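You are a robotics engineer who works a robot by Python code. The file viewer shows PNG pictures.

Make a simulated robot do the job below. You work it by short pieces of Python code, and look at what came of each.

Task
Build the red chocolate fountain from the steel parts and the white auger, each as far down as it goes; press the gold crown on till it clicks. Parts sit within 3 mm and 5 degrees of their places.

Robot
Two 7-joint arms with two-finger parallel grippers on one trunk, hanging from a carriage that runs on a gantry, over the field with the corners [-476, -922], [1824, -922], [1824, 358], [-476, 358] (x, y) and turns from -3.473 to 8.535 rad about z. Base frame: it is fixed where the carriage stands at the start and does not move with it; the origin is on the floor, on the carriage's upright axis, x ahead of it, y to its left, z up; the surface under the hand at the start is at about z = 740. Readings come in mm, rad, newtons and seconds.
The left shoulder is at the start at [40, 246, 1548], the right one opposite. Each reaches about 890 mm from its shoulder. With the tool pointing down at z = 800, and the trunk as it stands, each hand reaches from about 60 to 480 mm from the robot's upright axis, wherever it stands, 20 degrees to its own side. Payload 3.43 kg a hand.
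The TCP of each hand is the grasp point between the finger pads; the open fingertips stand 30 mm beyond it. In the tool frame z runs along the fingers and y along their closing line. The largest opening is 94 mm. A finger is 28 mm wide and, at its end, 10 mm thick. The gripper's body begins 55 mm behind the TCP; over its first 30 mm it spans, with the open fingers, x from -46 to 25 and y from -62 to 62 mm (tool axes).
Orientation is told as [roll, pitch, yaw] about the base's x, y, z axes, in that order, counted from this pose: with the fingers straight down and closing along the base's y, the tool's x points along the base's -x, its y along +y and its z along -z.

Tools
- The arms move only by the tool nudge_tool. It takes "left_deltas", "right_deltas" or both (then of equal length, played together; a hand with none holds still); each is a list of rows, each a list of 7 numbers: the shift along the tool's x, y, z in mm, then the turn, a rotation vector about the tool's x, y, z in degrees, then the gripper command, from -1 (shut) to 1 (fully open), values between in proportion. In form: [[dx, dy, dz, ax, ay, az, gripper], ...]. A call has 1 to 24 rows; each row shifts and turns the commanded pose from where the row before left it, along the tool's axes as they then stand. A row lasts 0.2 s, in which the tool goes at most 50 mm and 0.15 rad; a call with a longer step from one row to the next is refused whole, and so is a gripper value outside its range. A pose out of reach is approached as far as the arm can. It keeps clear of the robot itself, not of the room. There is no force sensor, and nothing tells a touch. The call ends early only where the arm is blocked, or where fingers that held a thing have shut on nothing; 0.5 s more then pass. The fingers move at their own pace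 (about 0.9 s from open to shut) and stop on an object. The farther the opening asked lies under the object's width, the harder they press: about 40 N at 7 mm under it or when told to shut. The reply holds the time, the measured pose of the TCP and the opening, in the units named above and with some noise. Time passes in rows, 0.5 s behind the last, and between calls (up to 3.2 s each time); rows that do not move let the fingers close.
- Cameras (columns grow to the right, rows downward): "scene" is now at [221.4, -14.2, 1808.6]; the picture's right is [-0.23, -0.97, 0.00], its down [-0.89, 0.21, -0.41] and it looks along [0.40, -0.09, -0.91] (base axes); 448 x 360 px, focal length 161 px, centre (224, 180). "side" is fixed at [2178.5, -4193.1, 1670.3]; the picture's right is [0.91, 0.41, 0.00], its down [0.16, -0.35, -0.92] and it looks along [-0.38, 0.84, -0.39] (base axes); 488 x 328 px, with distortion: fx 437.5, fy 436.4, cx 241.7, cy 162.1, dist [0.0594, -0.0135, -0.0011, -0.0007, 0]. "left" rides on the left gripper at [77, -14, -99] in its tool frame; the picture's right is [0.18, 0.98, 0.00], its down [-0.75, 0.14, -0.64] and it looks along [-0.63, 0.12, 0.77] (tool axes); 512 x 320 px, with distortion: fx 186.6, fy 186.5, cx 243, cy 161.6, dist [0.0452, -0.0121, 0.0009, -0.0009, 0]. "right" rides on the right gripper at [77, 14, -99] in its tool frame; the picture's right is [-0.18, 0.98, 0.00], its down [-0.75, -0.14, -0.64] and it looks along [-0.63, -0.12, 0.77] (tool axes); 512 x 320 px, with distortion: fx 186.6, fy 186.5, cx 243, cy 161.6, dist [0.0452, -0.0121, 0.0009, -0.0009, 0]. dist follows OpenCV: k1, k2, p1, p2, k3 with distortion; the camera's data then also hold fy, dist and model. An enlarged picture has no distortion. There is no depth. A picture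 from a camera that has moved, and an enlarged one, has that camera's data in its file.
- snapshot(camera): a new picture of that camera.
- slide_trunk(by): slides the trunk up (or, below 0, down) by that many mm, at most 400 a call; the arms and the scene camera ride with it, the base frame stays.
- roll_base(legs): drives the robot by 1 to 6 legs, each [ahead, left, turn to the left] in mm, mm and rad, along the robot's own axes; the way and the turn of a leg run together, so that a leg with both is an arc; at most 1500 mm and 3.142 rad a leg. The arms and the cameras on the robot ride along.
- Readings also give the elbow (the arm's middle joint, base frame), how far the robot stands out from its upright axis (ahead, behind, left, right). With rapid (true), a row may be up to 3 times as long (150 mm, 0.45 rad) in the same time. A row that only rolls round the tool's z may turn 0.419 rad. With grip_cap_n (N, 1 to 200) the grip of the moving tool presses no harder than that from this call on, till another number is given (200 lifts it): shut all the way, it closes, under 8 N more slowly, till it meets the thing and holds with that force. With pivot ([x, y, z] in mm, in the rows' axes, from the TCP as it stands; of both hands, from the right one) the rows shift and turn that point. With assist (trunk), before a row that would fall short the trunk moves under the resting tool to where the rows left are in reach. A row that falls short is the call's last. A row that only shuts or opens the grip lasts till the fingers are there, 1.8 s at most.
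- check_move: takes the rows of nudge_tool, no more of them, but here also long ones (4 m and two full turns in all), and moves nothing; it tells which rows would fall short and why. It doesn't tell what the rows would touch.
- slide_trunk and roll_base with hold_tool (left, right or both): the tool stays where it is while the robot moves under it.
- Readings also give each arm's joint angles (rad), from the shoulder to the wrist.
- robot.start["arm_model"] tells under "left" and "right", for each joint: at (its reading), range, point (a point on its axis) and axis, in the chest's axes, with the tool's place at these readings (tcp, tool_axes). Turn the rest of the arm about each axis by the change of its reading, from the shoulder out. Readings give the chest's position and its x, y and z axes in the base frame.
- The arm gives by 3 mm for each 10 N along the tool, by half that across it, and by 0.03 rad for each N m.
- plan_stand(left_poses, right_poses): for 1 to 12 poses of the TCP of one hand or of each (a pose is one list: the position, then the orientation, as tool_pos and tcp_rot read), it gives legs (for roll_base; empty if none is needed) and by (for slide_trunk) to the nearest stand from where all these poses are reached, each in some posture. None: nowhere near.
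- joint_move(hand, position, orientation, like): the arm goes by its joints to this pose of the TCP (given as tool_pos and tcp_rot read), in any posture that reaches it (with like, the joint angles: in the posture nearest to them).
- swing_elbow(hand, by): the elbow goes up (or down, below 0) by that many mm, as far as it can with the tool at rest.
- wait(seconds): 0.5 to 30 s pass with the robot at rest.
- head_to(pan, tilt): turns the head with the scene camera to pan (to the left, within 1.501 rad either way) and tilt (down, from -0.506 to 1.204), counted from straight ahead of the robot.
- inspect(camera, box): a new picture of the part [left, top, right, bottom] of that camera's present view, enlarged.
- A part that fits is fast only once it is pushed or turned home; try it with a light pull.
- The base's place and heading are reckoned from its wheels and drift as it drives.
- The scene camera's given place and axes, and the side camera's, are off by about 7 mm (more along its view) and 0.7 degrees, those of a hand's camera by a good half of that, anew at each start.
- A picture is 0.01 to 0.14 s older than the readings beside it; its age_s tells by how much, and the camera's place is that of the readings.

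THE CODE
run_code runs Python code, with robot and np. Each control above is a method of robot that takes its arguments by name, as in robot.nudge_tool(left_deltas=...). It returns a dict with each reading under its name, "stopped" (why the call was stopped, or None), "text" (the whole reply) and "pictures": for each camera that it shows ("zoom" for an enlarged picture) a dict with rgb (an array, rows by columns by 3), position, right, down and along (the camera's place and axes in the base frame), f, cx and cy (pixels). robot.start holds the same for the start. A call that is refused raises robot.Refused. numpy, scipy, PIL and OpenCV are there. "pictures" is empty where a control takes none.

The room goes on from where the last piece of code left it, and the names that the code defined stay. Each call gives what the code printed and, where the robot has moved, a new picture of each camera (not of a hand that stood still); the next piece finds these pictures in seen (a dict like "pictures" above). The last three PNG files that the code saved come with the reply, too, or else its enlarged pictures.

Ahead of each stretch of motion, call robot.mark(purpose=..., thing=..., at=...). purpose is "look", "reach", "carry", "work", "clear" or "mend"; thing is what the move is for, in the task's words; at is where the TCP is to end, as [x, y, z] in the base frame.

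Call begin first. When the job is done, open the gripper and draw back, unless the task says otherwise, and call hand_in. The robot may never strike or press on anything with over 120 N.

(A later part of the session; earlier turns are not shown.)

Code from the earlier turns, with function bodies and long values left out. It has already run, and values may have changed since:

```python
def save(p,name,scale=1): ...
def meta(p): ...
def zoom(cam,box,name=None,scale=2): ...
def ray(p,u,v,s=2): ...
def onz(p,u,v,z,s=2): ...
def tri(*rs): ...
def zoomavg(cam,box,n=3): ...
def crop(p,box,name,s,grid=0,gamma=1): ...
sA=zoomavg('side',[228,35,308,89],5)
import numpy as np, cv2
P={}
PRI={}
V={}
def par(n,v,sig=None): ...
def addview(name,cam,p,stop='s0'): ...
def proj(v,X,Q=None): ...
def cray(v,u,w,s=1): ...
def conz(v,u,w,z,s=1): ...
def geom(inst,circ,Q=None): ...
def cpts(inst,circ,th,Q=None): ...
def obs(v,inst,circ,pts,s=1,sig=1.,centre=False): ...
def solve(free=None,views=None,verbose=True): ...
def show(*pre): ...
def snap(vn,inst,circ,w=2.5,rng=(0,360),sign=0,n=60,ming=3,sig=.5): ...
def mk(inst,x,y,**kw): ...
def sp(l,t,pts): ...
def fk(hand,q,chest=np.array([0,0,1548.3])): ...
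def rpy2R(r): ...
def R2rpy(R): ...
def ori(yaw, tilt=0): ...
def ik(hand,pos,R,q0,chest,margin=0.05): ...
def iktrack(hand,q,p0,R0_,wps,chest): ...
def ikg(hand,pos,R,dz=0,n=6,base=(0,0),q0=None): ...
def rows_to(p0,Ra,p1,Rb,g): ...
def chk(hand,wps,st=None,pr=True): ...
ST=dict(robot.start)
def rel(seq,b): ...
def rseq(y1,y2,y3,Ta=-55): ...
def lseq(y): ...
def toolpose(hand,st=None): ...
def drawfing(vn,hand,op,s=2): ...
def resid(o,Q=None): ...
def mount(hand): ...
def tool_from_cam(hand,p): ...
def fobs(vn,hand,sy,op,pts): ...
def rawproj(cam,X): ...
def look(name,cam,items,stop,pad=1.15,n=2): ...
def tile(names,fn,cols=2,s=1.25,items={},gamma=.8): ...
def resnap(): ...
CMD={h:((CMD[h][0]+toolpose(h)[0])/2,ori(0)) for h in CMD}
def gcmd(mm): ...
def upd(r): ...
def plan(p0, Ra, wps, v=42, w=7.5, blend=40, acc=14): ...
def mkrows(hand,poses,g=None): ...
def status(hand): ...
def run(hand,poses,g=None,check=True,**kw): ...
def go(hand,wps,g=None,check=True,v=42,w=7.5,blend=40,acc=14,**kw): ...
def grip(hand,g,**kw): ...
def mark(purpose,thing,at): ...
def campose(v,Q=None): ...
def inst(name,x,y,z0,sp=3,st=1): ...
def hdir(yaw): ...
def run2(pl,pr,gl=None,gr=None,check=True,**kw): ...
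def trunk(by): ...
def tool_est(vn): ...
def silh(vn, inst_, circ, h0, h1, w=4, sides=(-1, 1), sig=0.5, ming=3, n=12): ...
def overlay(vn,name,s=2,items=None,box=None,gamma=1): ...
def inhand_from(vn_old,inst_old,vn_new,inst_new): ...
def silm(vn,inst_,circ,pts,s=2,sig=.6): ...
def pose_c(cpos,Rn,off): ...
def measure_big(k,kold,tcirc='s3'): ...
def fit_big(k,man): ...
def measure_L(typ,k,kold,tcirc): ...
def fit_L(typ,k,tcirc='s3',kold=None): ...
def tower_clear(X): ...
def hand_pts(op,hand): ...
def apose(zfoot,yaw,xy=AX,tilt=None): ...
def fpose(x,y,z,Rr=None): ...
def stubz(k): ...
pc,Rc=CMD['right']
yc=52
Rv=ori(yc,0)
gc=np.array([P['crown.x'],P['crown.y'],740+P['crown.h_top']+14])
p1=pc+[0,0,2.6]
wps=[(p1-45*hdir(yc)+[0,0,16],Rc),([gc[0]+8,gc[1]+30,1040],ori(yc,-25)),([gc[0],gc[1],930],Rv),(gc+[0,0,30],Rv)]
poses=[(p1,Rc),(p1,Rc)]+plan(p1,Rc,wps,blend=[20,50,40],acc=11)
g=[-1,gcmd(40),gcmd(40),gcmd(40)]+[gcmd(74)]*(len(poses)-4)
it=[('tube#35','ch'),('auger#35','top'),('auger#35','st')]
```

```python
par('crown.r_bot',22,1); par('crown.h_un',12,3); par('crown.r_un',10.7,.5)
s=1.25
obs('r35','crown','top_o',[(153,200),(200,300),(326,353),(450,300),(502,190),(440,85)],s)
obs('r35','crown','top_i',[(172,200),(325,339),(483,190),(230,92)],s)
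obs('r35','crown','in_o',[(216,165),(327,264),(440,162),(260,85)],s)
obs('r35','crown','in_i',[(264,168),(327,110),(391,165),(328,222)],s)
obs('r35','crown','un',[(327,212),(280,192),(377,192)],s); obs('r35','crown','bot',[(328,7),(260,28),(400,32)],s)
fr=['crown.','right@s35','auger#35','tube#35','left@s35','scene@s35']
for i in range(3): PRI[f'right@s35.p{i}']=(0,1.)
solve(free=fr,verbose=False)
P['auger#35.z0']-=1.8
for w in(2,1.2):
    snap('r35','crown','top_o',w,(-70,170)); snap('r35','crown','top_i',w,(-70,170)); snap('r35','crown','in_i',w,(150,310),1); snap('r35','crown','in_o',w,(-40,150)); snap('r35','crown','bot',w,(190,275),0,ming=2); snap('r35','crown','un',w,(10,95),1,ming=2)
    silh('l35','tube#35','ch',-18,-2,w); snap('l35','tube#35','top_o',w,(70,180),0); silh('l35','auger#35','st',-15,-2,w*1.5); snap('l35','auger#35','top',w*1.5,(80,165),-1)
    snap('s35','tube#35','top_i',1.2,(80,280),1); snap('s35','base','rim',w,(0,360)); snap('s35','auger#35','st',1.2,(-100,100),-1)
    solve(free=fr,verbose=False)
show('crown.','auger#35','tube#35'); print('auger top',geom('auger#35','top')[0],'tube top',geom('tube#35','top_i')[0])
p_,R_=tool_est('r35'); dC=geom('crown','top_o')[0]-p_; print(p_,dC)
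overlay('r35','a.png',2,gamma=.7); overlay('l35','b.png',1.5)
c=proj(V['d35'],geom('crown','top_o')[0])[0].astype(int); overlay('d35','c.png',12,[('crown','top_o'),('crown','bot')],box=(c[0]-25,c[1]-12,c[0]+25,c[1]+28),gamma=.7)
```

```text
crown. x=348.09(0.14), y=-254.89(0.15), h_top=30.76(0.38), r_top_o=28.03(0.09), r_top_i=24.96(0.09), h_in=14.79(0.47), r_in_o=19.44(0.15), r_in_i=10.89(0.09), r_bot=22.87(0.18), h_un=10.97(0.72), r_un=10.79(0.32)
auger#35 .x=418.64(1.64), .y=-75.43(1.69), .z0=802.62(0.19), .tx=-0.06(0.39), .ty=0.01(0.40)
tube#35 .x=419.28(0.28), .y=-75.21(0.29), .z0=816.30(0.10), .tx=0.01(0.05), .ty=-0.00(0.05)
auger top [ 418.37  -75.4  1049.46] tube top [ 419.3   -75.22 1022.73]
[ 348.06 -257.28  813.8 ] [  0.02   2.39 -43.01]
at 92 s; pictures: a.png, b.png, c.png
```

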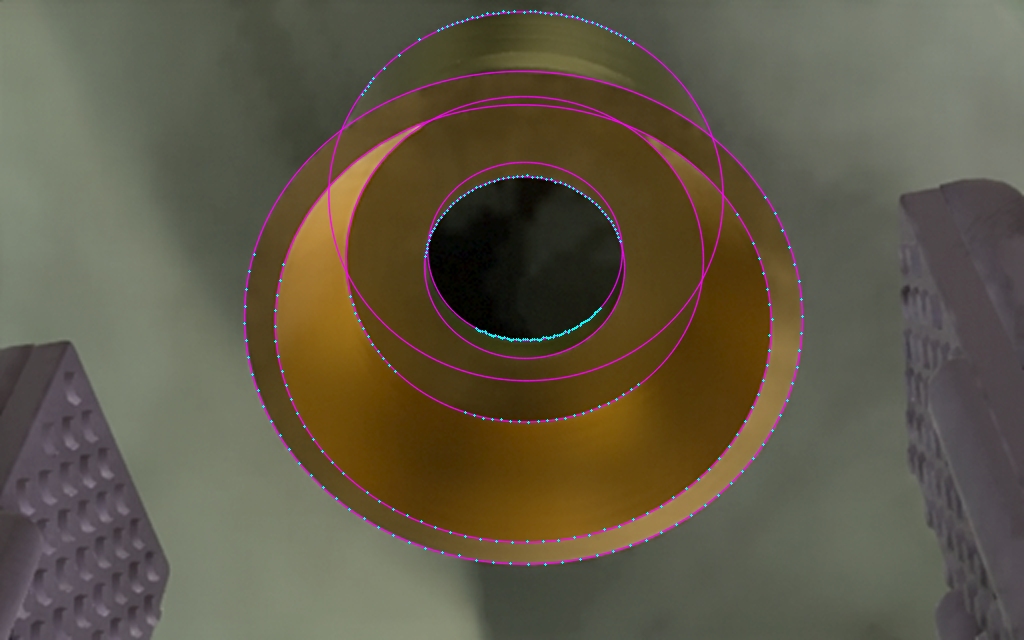

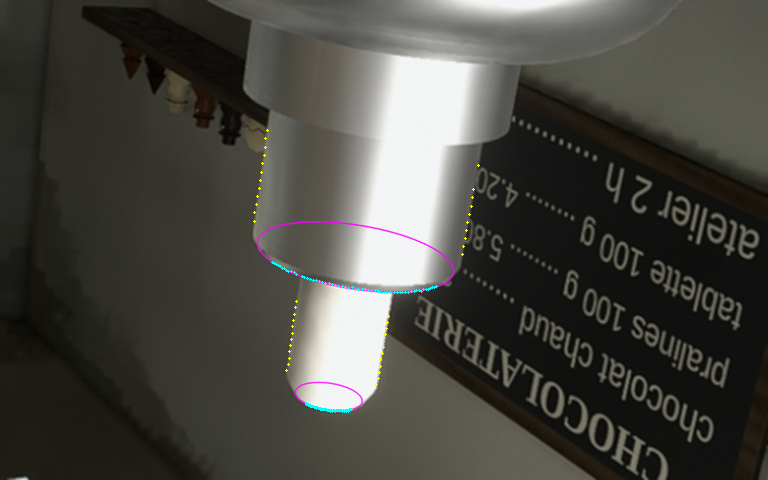

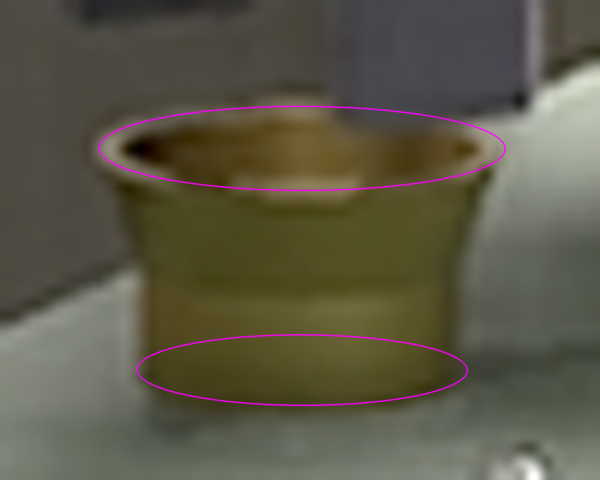

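```python
look('d35b','side',[('base','rim'),('tube#6','ch'),('auger','blue')],'s35',n=8)
def sub(vn,X,items,w=22,h=24,s=10):
    c=proj(V[vn],X)[0].astype(int); return overlay(vn,None,s,items,box=(c[0]-w,c[1]-h,c[0]+w,c[1]+h),gamma=.7)
addview('sA2','side',sA)
A=sub('sA2',geom('auger','top')[0]-[0,0,15],[('auger','top'),('auger','sb')]); B=sub('d35b',geom('auger#35','top')[0]-[0,0,20],[('auger#35','top'),('tube#35','top_o')])
C=sub('sA2',geom('auger','foot')[0],[('auger','foot'),('auger','hub'),('auger','blue')]); D=sub('sA2',geom('tube','top_o')[0]-[0,0,15],[('tube','top_o'),('tube','s3')])
E=sub('sA2',geom('tube','bot')[0]+[0,0,20],[('tube','bot')]); F=sub('d35b',geom('tube#35','bot')[0]+[0,0,20],[('base','sock_o')])
save(np.vstack([np.hstack([A,B,C]),np.hstack([D,E,F])]),'a.png')
print([round(P[k],2) for k in('table','auger.h_top','auger.h_blue','tube.h_top','base.h_floor','base.h_sock','base.h_pin')])
# floor inside the socket, from the first left picture
par('base.h_sf',75,4); par('base.r_sf',28.4,.05)
for w in(4,2): snap('lC','base','sf',w,(-130,-20),0,ming=1.5); solve(free=['base.h_sf'],verbose=False)
show('base.h_sf'); overlay('lC','b.png',2,gamma=.7)
```

```text
[740.03, 246.84, 10.43, 206.43, 75.11, 97.04, 88.36]
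base.h_sf =72.71(0.18)
at 92 s; pictures: a.png, b.png
```

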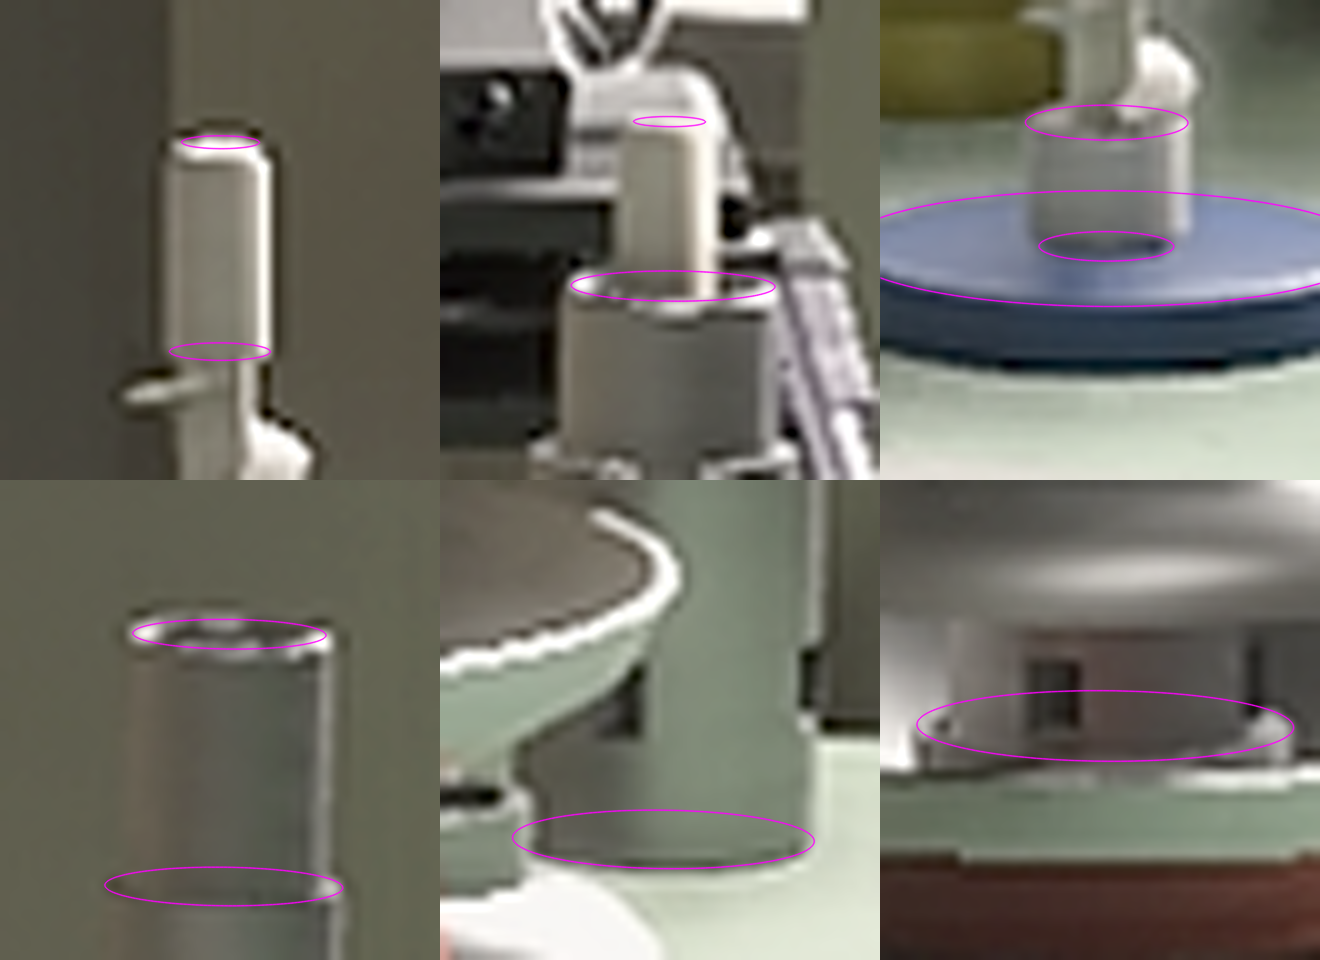

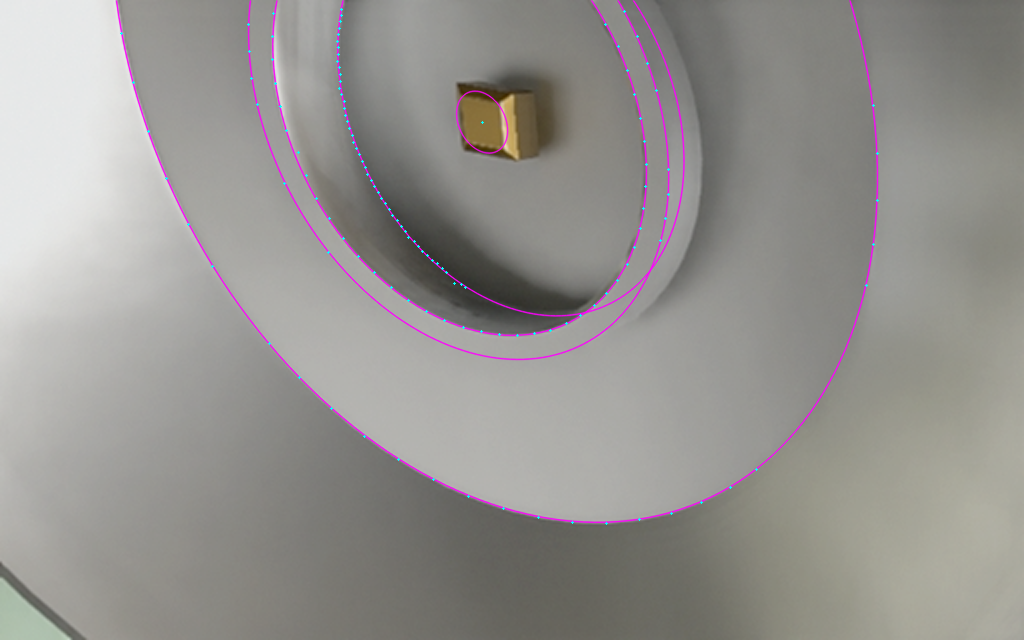

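```python
pc,Rc=CMD['right']
r=go('right',[(pc+[0,2.2,-29],Rc)],g=gcmd(66),v=15,acc=7)
r=grip('right',-1)
assert 52<ST['right_opening']<58
rc0=zoom('right',[170,75,310,185])
pc,Rc=CMD['right']
tp=np.array([418.8,-73.6,1101.])
mark('carry','gold crown',[419,-75,1056])
r=go('right',[([pc[0],pc[1],1020],Rv),([385,-160,1112],Rv),([tp[0],tp[1],1112],Rv),(tp,Rv)],blend=[45,45,5],acc=11)
rc1=zoom('right',[170,75,310,185])
save(np.hstack([rc0['rgb'],rc1['rgb']]),'c.png',1.25)
def measure_C(k):
    b=f'crown#{k}'; t=f'tube#{k}'; s=f's{k}'; p_,R_=toolpose('right')
    inst(b,p_[0],p_[1],p_[2]-14-30.76-.6,4,3); inst(t,419.2,-75.2,P['tube#6.z0'],.6,.05); PRI[t+'.z0']=(P['tube#6.z0'],.1)
    addview(f'r{k}','right',zoomavg('right',[170,75,310,185],2),s); look(f'l{k}','left',[('tube#35','ch'),(b,'top_o'),('small#26','top_o')],s,n=3); look(f'd{k}','side',[('base','rim'),('tube#6','ch')],s,n=4)
    for h in('left','right'):
        for i in range(3): PRI[f'{h}@{s}.p{i}']=(0,1.)
    it=[(b,'top_o'),(b,'bot'),(t,'ch')]
    overlay(f'r{k}','a.png',2,[(b,'top_o'),(b,'in_i')],gamma=.7); overlay(f'l{k}','b.png',2,it,gamma=.7)
measure_C(36)
```

```text
right t 93.0 pos [ 349.  -254.   786.4] err [ 0.88 -1.25  0.83] roterr deg [ 0.01 -0.08  0.08] open 65.3 q [0.236, 0.3, -0.806, 0.88, -0.527, -0.757, 0.253] elbow [136.9, -381.2, 1230.2] chest [-0.0, -55.1, 1549.0]
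right t 94.1 pos [ 348.9 -254.2  786.3] err [ 0.78 -1.45  0.73] roterr deg [ 0.01 -0.08  0.08] open 53.9 q [0.236, 0.3, -0.806, 0.88, -0.527, -0.757, 0.253] elbow [136.9, -381.2, 1230.2] chest [-0.0, -55.1, 1549.0]
right t 97.9 pos [ 420.1  -76.7 1100.2] err [ 1.3 -3.1 -0.8] roterr deg [0.24 0.03 0.14] open 53.9 q [1.328, 0.204, -1.834, 1.55, -1.25, -0.23, 2.0] elbow [365.3, -340.7, 1457.7] chest [-0.2, -56.1, 1549.0]
at 98 s; pictures: scene, right, side, c.png, a.png, b.png
```

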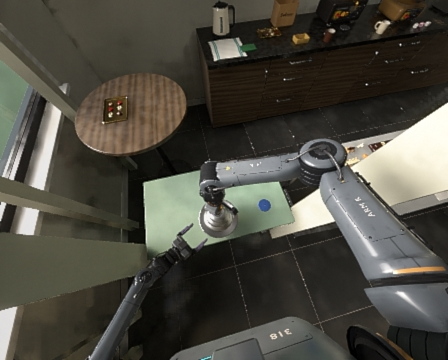

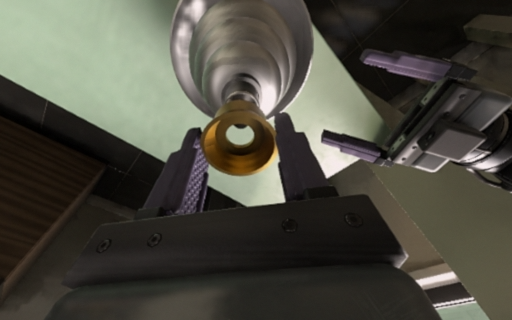

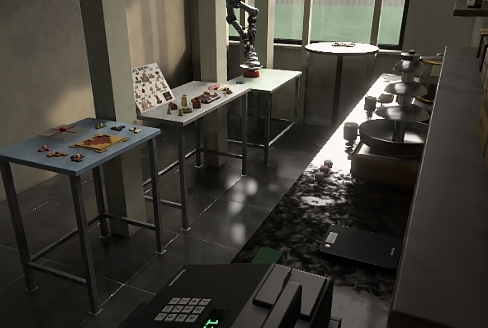

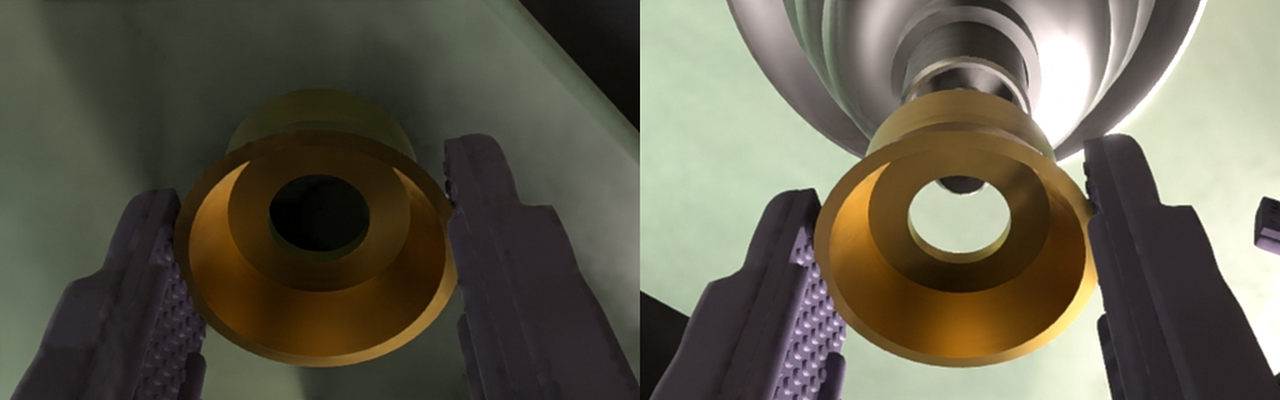

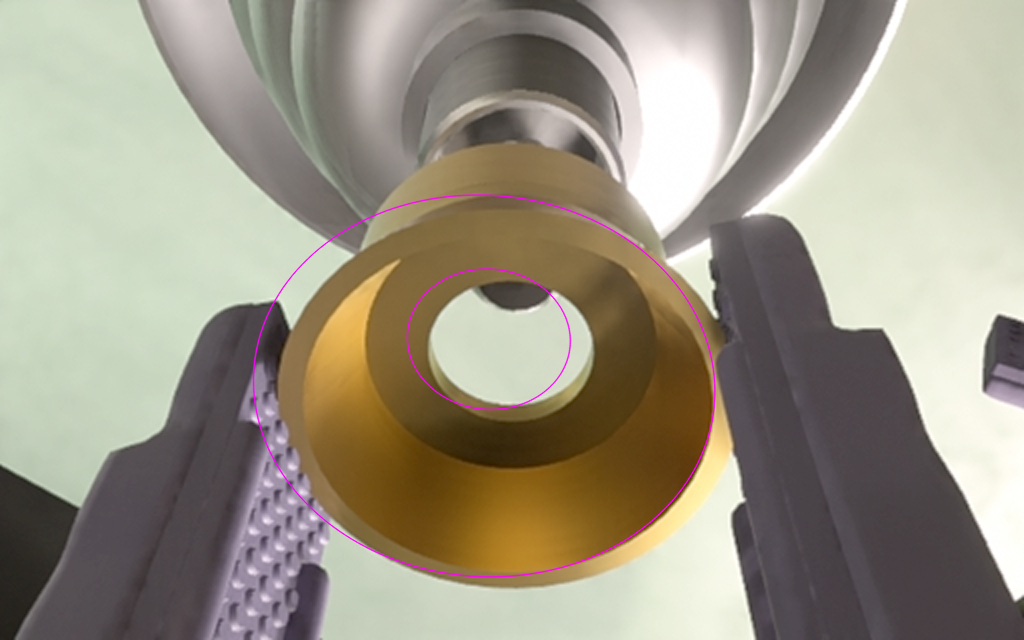

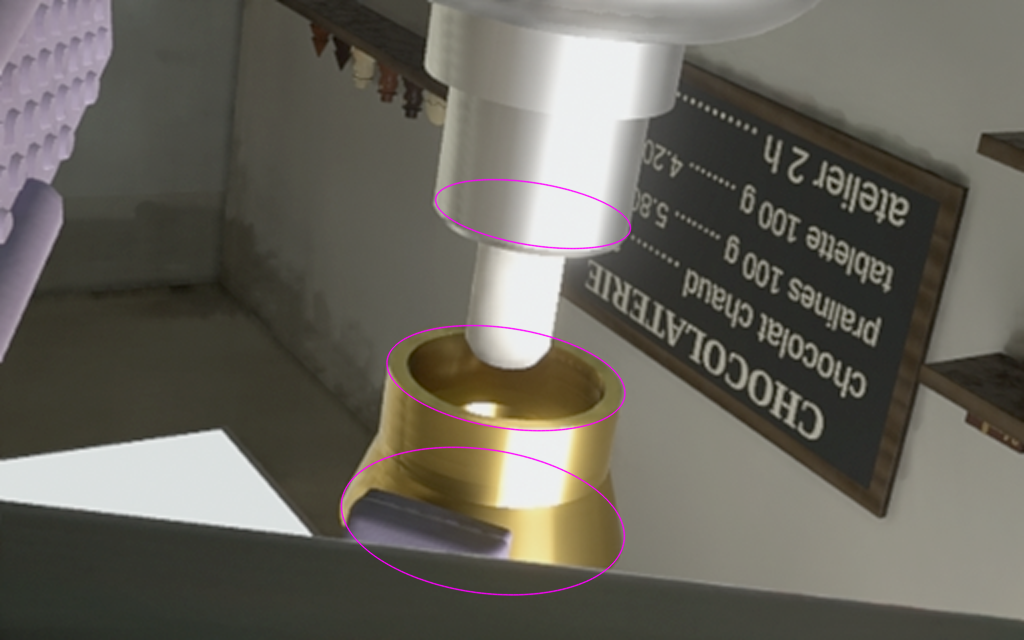

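```python
par('crown.r_bot_i',18.6,.5)
def fit_C(k,first=False,seetop=True):
    b=f'crown#{k}'; t=f'tube#{k}'; rv=f'r{k}'; lv=f'l{k}'; sm=f'small#{k}'
    inst(sm,419.2,-75.2,960.6,.6,.3)
    fr=[b,t,sm,f'right@s{k}',f'left@s{k}']+(['crown.r_bot'] if first else [])
    obs(rv,b,'in_i',[(428,352),(512,281),(594,350),(512,421)],2); obs(rv,b,'top_o',[(279,385),(512,588),(700,505),(320,500),(510,209)],2); obs(rv,b,'bot',[(512,142),(420,168),(620,182)],2)
    solve(free=fr,verbose=False)
    for w in (4,2,1.2):
        snap(rv,b,'in_i',min(w,2),(160,300),-1); snap(rv,b,'top_o',min(w,2),(-10,110),1); snap(rv,b,'in_o',min(w,2),(-30,130),1); snap(rv,b,'bot',min(w,2),(190,275))
        silh(lv,t,'ch',-22,-12 if not seetop else -2,w); silh(lv,b,'bot',2,12,w); snap(lv,sm,'top_o',w,(60,185),0,ming=2); silh(lv,sm,'top_o',-10,-2,w)
        if seetop: snap(lv,t,'top_o',w,(70,180),0)
        snap(lv,b,'bot',w,(40,200),0); snap(lv,b,'bot_i',w,(30,210),0)
        snap(rv,sm,'top_o',w*1.3,(150,310),0,ming=2); snap(rv,sm,'top_i',w*1.3,(170,295),0,ming=2)
        solve(free=fr,verbose=False)
    show(*fr); d=geom(t,'top_i')[0]-geom(b,'bot')[0]; print('offset',d,'tool',tool_est(rv)[0],'cmd',CMD['right'][0])
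    overlay(rv,'a.png',2,[(t,'top_i')],gamma=.7); overlay(lv,'b.png',2,None,gamma=.7); return d
d=fit_C(36,True)
```

```text
crown#36 .x=419.44(0.41), .y=-75.20(0.46), .z0=1055.79(0.35), .tx=0.83(0.40), .ty=-0.36(0.36)
tube#36 .x=419.39(0.44), .y=-75.28(0.49), .z0=816.26(0.10), .tx=0.00(0.05), .ty=-0.00(0.05)
small#36 .x=418.66(0.41), .y=-74.85(0.44), .z0=961.52(0.25), .tx=0.02(0.24), .ty=0.12(0.26)
right@s36 .p0=-1.45(0.51), .r0=0.08(0.07), .p1=-0.30(0.41), .r1=-0.03(0.08), .p2=-0.06(0.43), .r2=-0.01(0.08)
left@s36 .p0=0.53(0.49), .r0=0.02(0.07), .p1=-0.35(0.40), .r1=-0.01(0.07), .p2=-0.35(0.68), .r2=0.08(0.07)
crown.r_bot =22.85(0.04), _i=17.78(0.15)
offset [ -0.03  -0.08 -33.1 ] tool [ 419.66  -75.25 1100.96] cmd [ 418.8  -73.6 1101. ]
at 98 s; pictures: a.png, b.png
```

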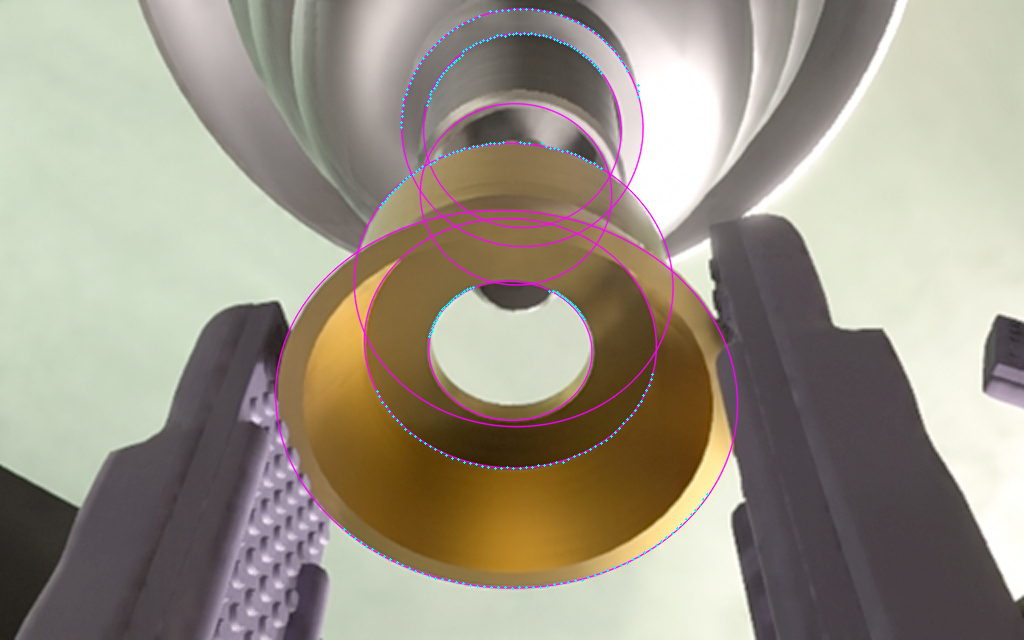

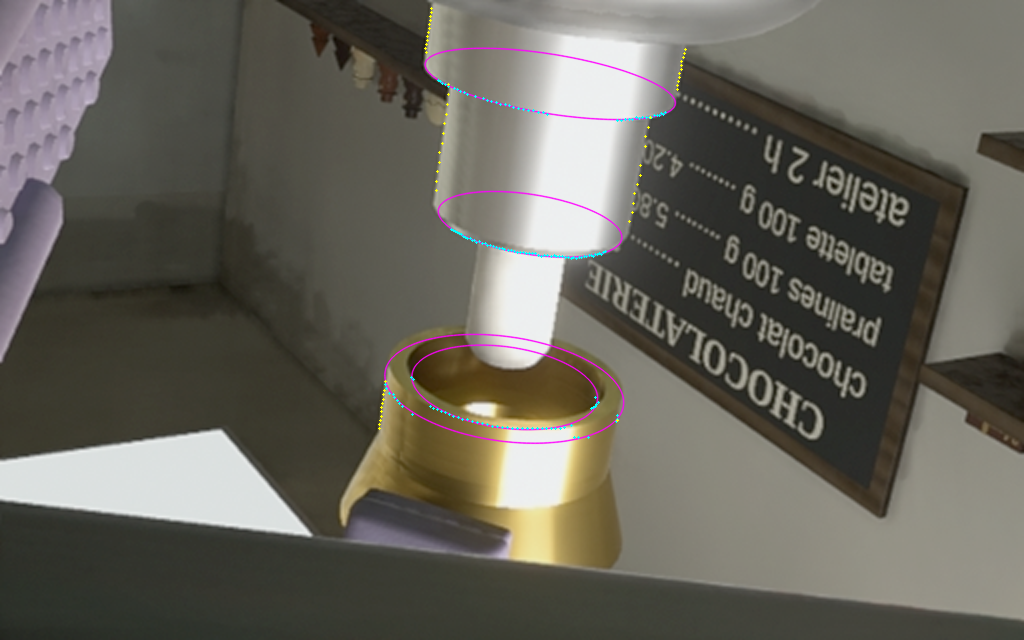

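```python
def fit_C(k,seetop=True,init=None):
    b=f'crown#{k}'; t=f'tube#{k}'; rv=f'r{k}'; lv=f'l{k}'; sm=f'small#{k}'
    inst(sm,419.2,-75.2,961.3,.4,.2)
    fr=[b,t,sm,f'right@s{k}',f'left@s{k}']
    obs(rv,b,'in_i',[(428,352),(512,281),(594,350),(512,421)],2); obs(rv,b,'top_o',[(279,385),(512,588),(700,505),(320,500),(510,209)],2); obs(rv,b,'bot',[(512,142),(420,168),(620,182)],2)
    if init: init()
    solve(free=fr,verbose=False)
    for w in (2.5,1.5,1.2):
        snap(rv,b,'in_i',min(w,2),(160,300),0); snap(rv,b,'top_o',min(w,2),(-10,110),1); snap(rv,b,'in_o',min(w,2),(-30,130),0); snap(rv,b,'bot',min(w,2),(190,275))
        silh(lv,t,'ch',-22,-12 if not seetop else -2,w); silh(lv,b,'bot',2,12,w); snap(lv,sm,'top_o',w,(60,185),0,ming=2); silh(lv,sm,'top_o',-10,-2,w)
        if seetop: snap(lv,t,'top_o',w,(70,180),0)
        snap(lv,b,'bot',min(w,1.5),(0,240),0)
        snap(rv,sm,'top_o',w*1.3,(150,310),0,ming=2); snap(rv,sm,'top_i',w*1.3,(170,295),0,ming=2); silh(rv,t,'ch',-20,-10,w,ming=2)
        solve(free=fr,verbose=False)
    show(*fr); d=geom(t,'top_i')[0]-geom(b,'bot')[0]; print('offset',d,'tool',tool_est(rv)[0],'cmd',CMD['right'][0])
    overlay(rv,'a.png',2,[(t,'top_i')],gamma=.7); overlay(lv,'b.png',2,None,gamma=.7); return d
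def ini():
    obs('l36','crown#36','bot',[(387,362),(440,326),(625,394),(540,430),(450,414)],2,.3); obs('l36','crown#36','bot_i',[])
d=fit_C(36,init=ini)
obs('l36','crown#36','bot_i',[(407,366),(604,391),(520,418),(450,334)],2); solve(free=['crown.r_bot_i'],verbose=False); show('crown.r_bot_i')
```

```text
crown#36 .x=420.25(0.32), .y=-75.42(0.34), .z0=1054.02(0.21), .tx=-0.58(0.32), .ty=0.08(0.35)
tube#36 .x=419.34(0.34), .y=-75.04(0.34), .z0=816.28(0.10), .tx=0.00(0.05), .ty=0.00(0.05)
small#36 .x=418.92(0.31), .y=-75.11(0.31), .z0=961.68(0.16), .tx=-0.02(0.18), .ty=-0.02(0.18)
right@s36 .p0=-1.88(0.41), .r0=0.00(0.07), .p1=-1.35(0.35), .r1=-0.05(0.08), .p2=1.37(0.32), .r2=-0.02(0.08)
left@s36 .p0=0.52(0.45), .r0=0.01(0.07), .p1=-0.28(0.38), .r1=0.02(0.07), .p2=-0.34(0.69), .r2=-0.01(0.07)
offset [ -0.9    0.39 -31.31] tool [ 420.16  -75.44 1099.3 ] cmd [ 418.8  -73.6 1101. ]
crown.r_bot_i =18.77(0.26)
at 98 s; pictures: a.png, b.png
```

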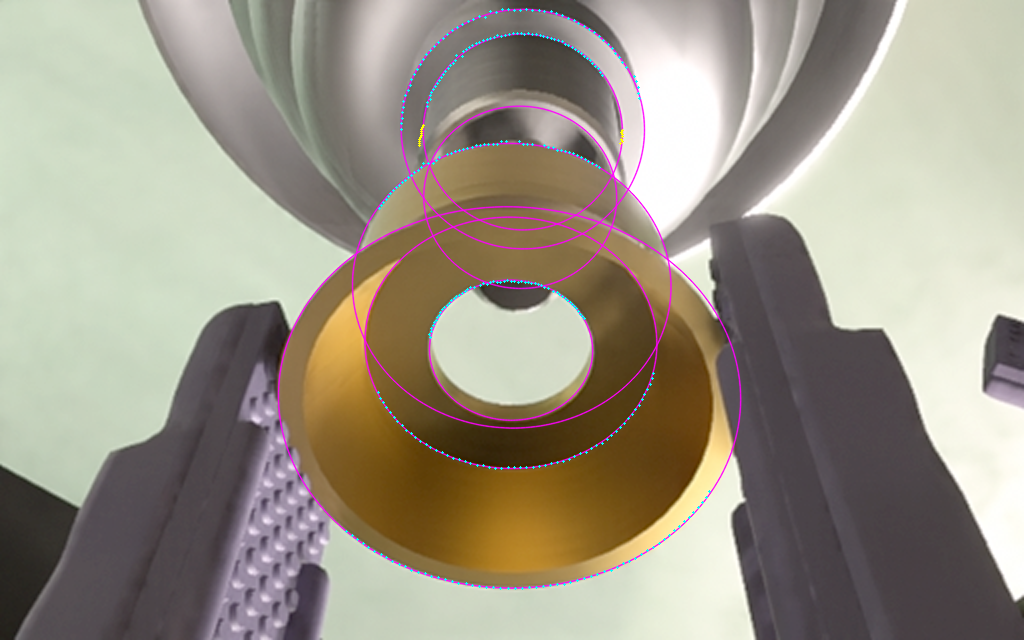

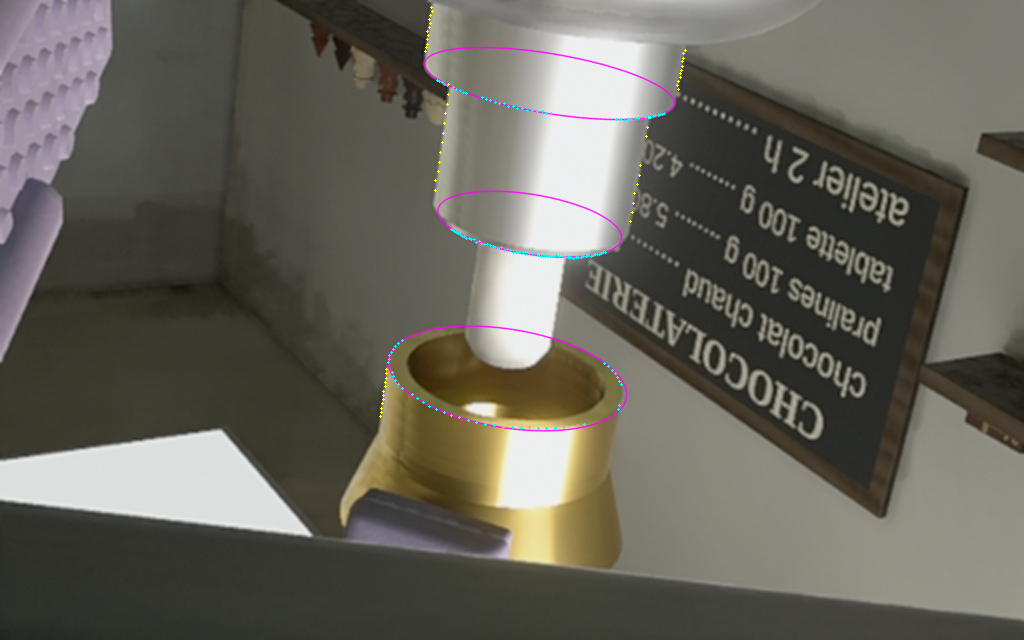

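```python
pc,Rc=CMD['right']
r=run('right',[(pc+[-.9,.4,-d_],Rc) for d_ in (4,11,19,25,27.5,29)])
measure_C(37); inhand_from('r36','crown#36','r37','crown#37')
```

```text
right t 99.4 pos [ 417.9  -74.3 1072.2] err [-0.  -1.1  0.2] roterr deg [ 0.21 -0.02  0.14] open 53.9 q [1.279, 0.185, -1.859, 1.489, -1.203, -0.257, 1.957] elbow [360.8, -338.7, 1442.4] chest [-0.1, -56.1, 1548.9]
at 99 s; pictures: scene, right, side, a.png, b.png
```

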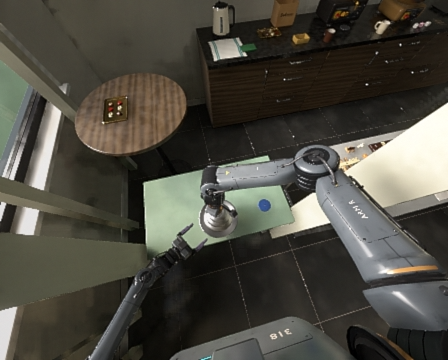

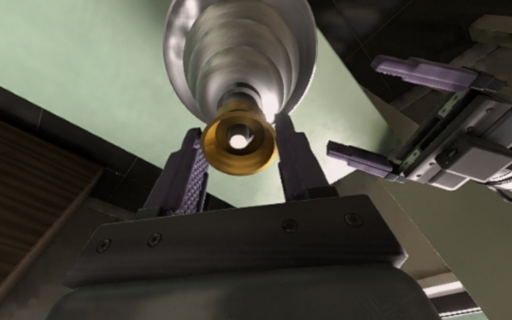

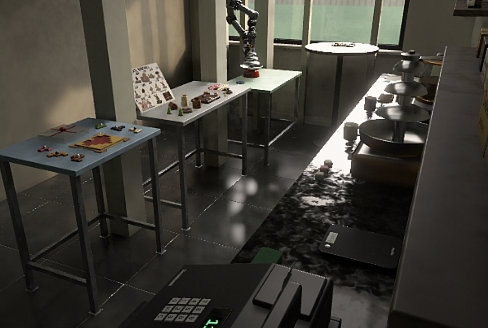

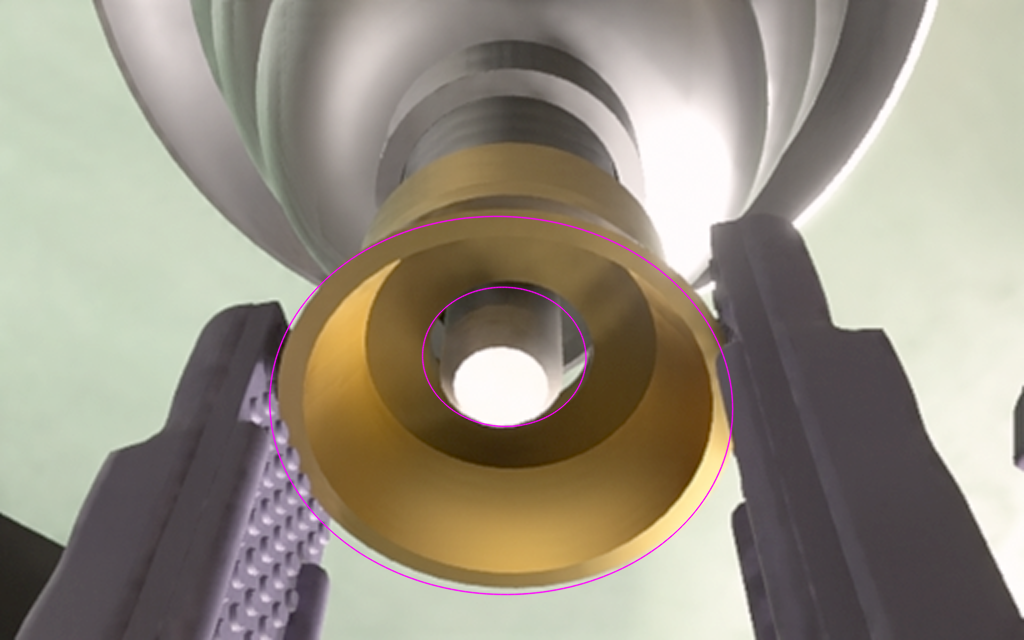

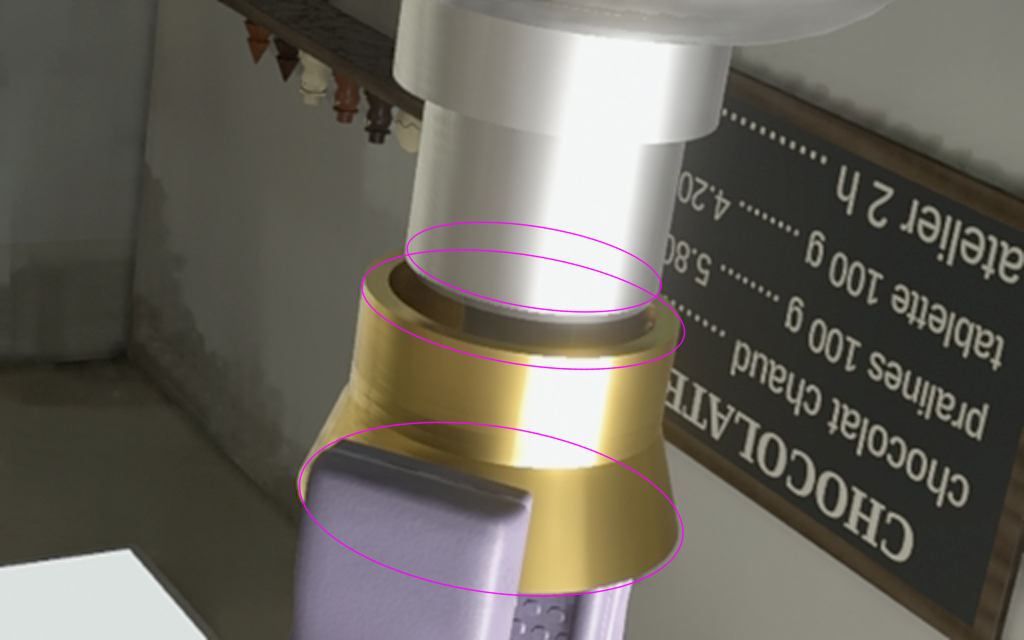

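```python
def ini():
    obs('l37','crown#37','bot',[(362,280),(400,316),(480,345),(570,357),(650,350),(682,322)],2,.4)
    obs('r37','small#37','top_o',[(510,69),(420,105),(376,190),(600,103),(644,185)],2,.6); obs('r37','small#37','top_i',[(510,97),(403,180),(617,177)],2,.6)
d=fit_C(37,init=ini)
```

```text
crown#37 .x=418.32(0.32), .y=-74.65(0.32), .z0=1025.98(0.18), .tx=0.23(0.27), .ty=-0.39(0.30)
tube#37 .x=419.25(0.34), .y=-75.11(0.34), .z0=816.32(0.10), .tx=0.00(0.05), .ty=0.00(0.05)
small#37 .x=418.96(0.31), .y=-75.27(0.31), .z0=960.71(0.14), .tx=-0.00(0.17), .ty=0.08(0.18)
right@s37 .p0=-1.44(0.39), .r0=0.03(0.07), .p1=0.45(0.34), .r1=-0.02(0.08), .p2=0.41(0.30), .r2=-0.00(0.08)
left@s37 .p0=0.31(0.44), .r0=-0.02(0.07), .p1=0.60(0.37), .r1=-0.01(0.07), .p2=-0.60(0.59), .r2=0.05(0.07)
offset [ 0.93 -0.46 -3.23] tool [ 418.37  -74.77 1071.28] cmd [ 417.9  -73.2 1072. ]
at 99 s; pictures: a.png, b.png
```

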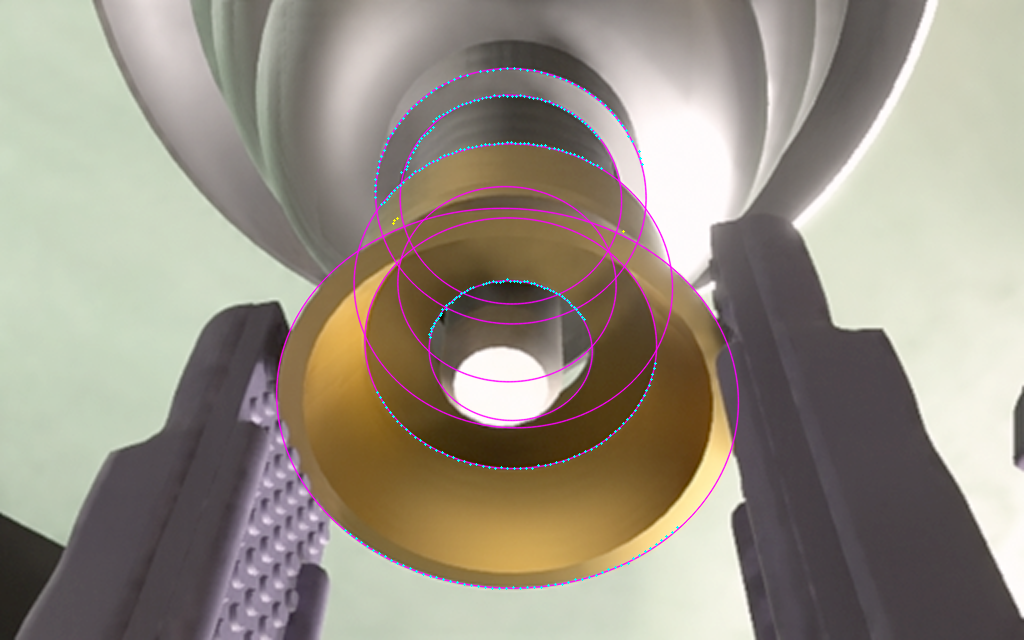

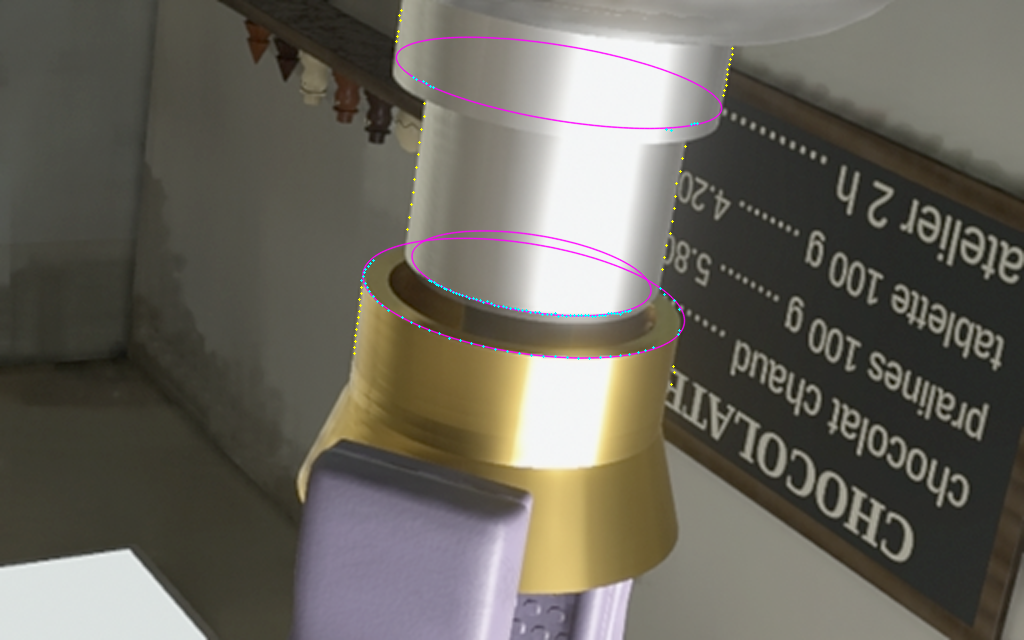

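```python
LB=None
def gauge(name):
    global LB
    if LB is None:
        uv,_=rawproj('left',np.array([[419.2,-75.1,1014]])); c=uv[0]; LB=np.round([c[0]-43,c[1]-27,c[0]+43,c[1]+27])
    p=zoomavg('left',LB,4); addview(name,'left',p,'sg'); return p
def unroll(name,ref='gA'):
    # unrolled view of the near side of a r=22.6 cylinder about the tower axis, 10 px per mm, using one fixed camera pose
    zz=np.arange(1045,985,-.1); th=np.radians(np.arange(50,195,.4)); T_,Z_=np.meshgrid(th,zz)
    X=np.c_[419.2+22.6*np.cos(T_).ravel(),-75.1+22.6*np.sin(T_).ravel(),Z_.ravel()]; uv=(proj(V[ref],X)-.5).astype(np.float32)
    a=cv2.remap(V[name]['rgb'],uv[:,0].reshape(T_.shape),uv[:,1].reshape(T_.shape),cv2.INTER_CUBIC).copy()
    for z in range(986,1045,2):
        y=int((1045-z)*10); cv2.line(a,(0,y),(10,y),(255,0,255),1); cv2.line(a,(150,y),(158,y),(255,0,255),1); cv2.putText(a,str(z),(12,y+4),0,.35,(255,0,255),1)
    cv2.putText(a,name,(200,15),0,.5,(255,0,0),1); return a
gauge('gA')
pc,Rc=CMD['right']; C0=pc+[.6,-.45,0]
mark('work','gold crown',[419,-75,1057])
r=run('right',[(C0-[0,0,d_],Rc) for d_ in (1.2,3,5,8,11,14)])
gauge('gB'); rcB=zoom('right',[170,75,310,185])
save(np.hstack([unroll('gA'),unroll('gB')]),'a.png',1.5); save(np.hstack([V['gB']['rgb'],rcB['rgb']]),'b.png',1.3)
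```

```text
right t 100.9 pos [ 418.6  -75.2 1058.8] err [ 0.1  -1.55  0.8 ] roterr deg [ 0.13 -0.03  0.2 ] open 53.9 q [1.258, 0.176, -1.871, 1.454, -1.178, -0.264, 1.932] elbow [359.6, -333.9, 1436.5] chest [-0.1, -56.1, 1549.0]
at 101 s; pictures: scene, right, side, a.png, b.png
```

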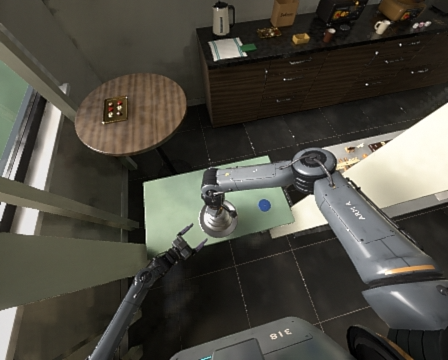

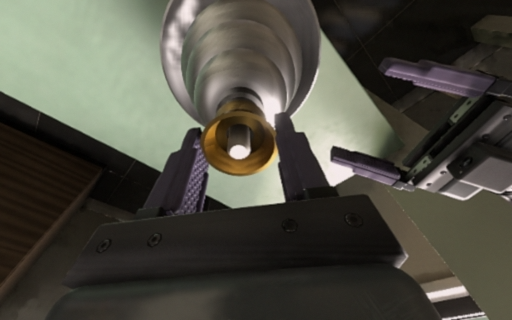

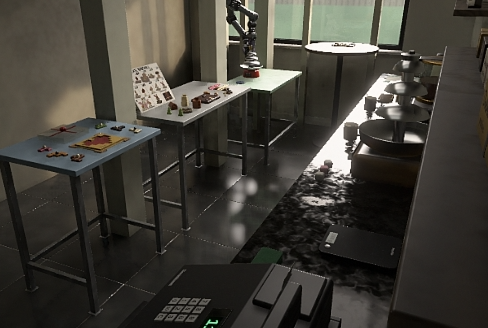

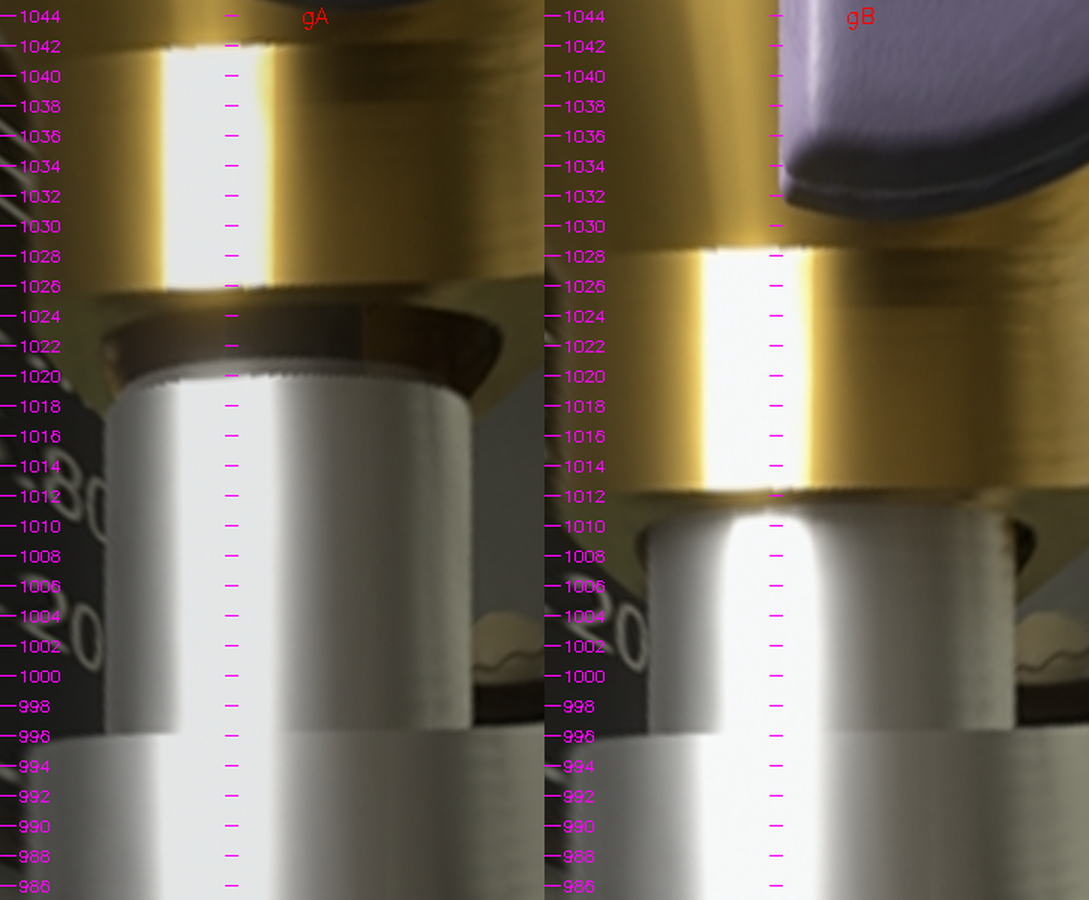

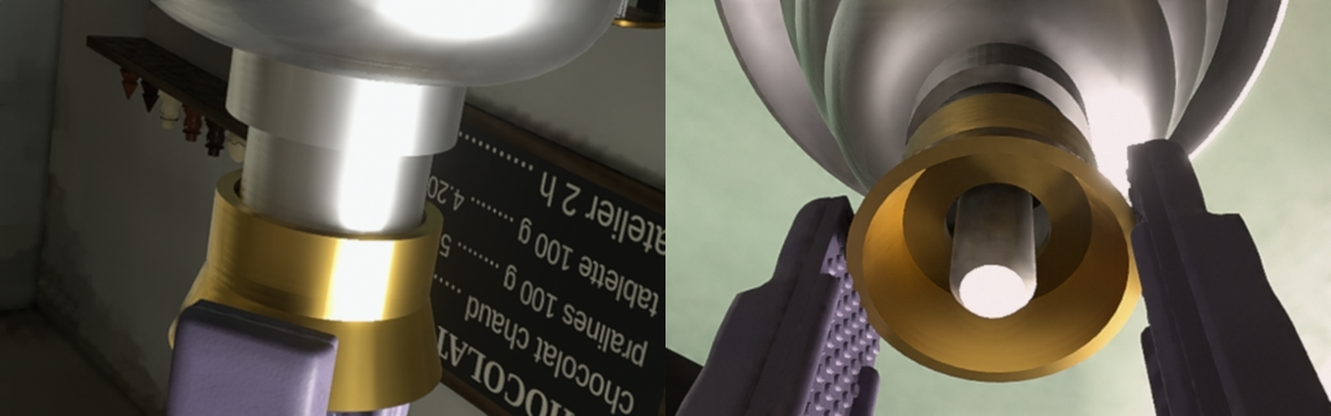

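```python
r=run('right',[(C0-[0,0,d_],Rc) for d_ in (16,18,20,22,24)])
gauge('gC'); rcC=zoom('right',[170,75,310,185])
save(np.hstack([unroll('gB'),unroll('gC')]),'a.png',1.5); save(np.hstack([V['gC']['rgb'],rcC['rgb']]),'b.png',1.3)
```

```text
right t 102.4 pos [ 420.3  -73.7 1056.1] err [ 1.8  -0.05  8.1 ] roterr deg [0.37 0.01 0.48] open 53.7 q [1.251, 0.175, -1.873, 1.445, -1.171, -0.265, 1.918] elbow [359.5, -332.9, 1433.9] chest [0.3, -56.2, 1549.0]
at 102 s; pictures: scene, right, side, a.png, b.png
```

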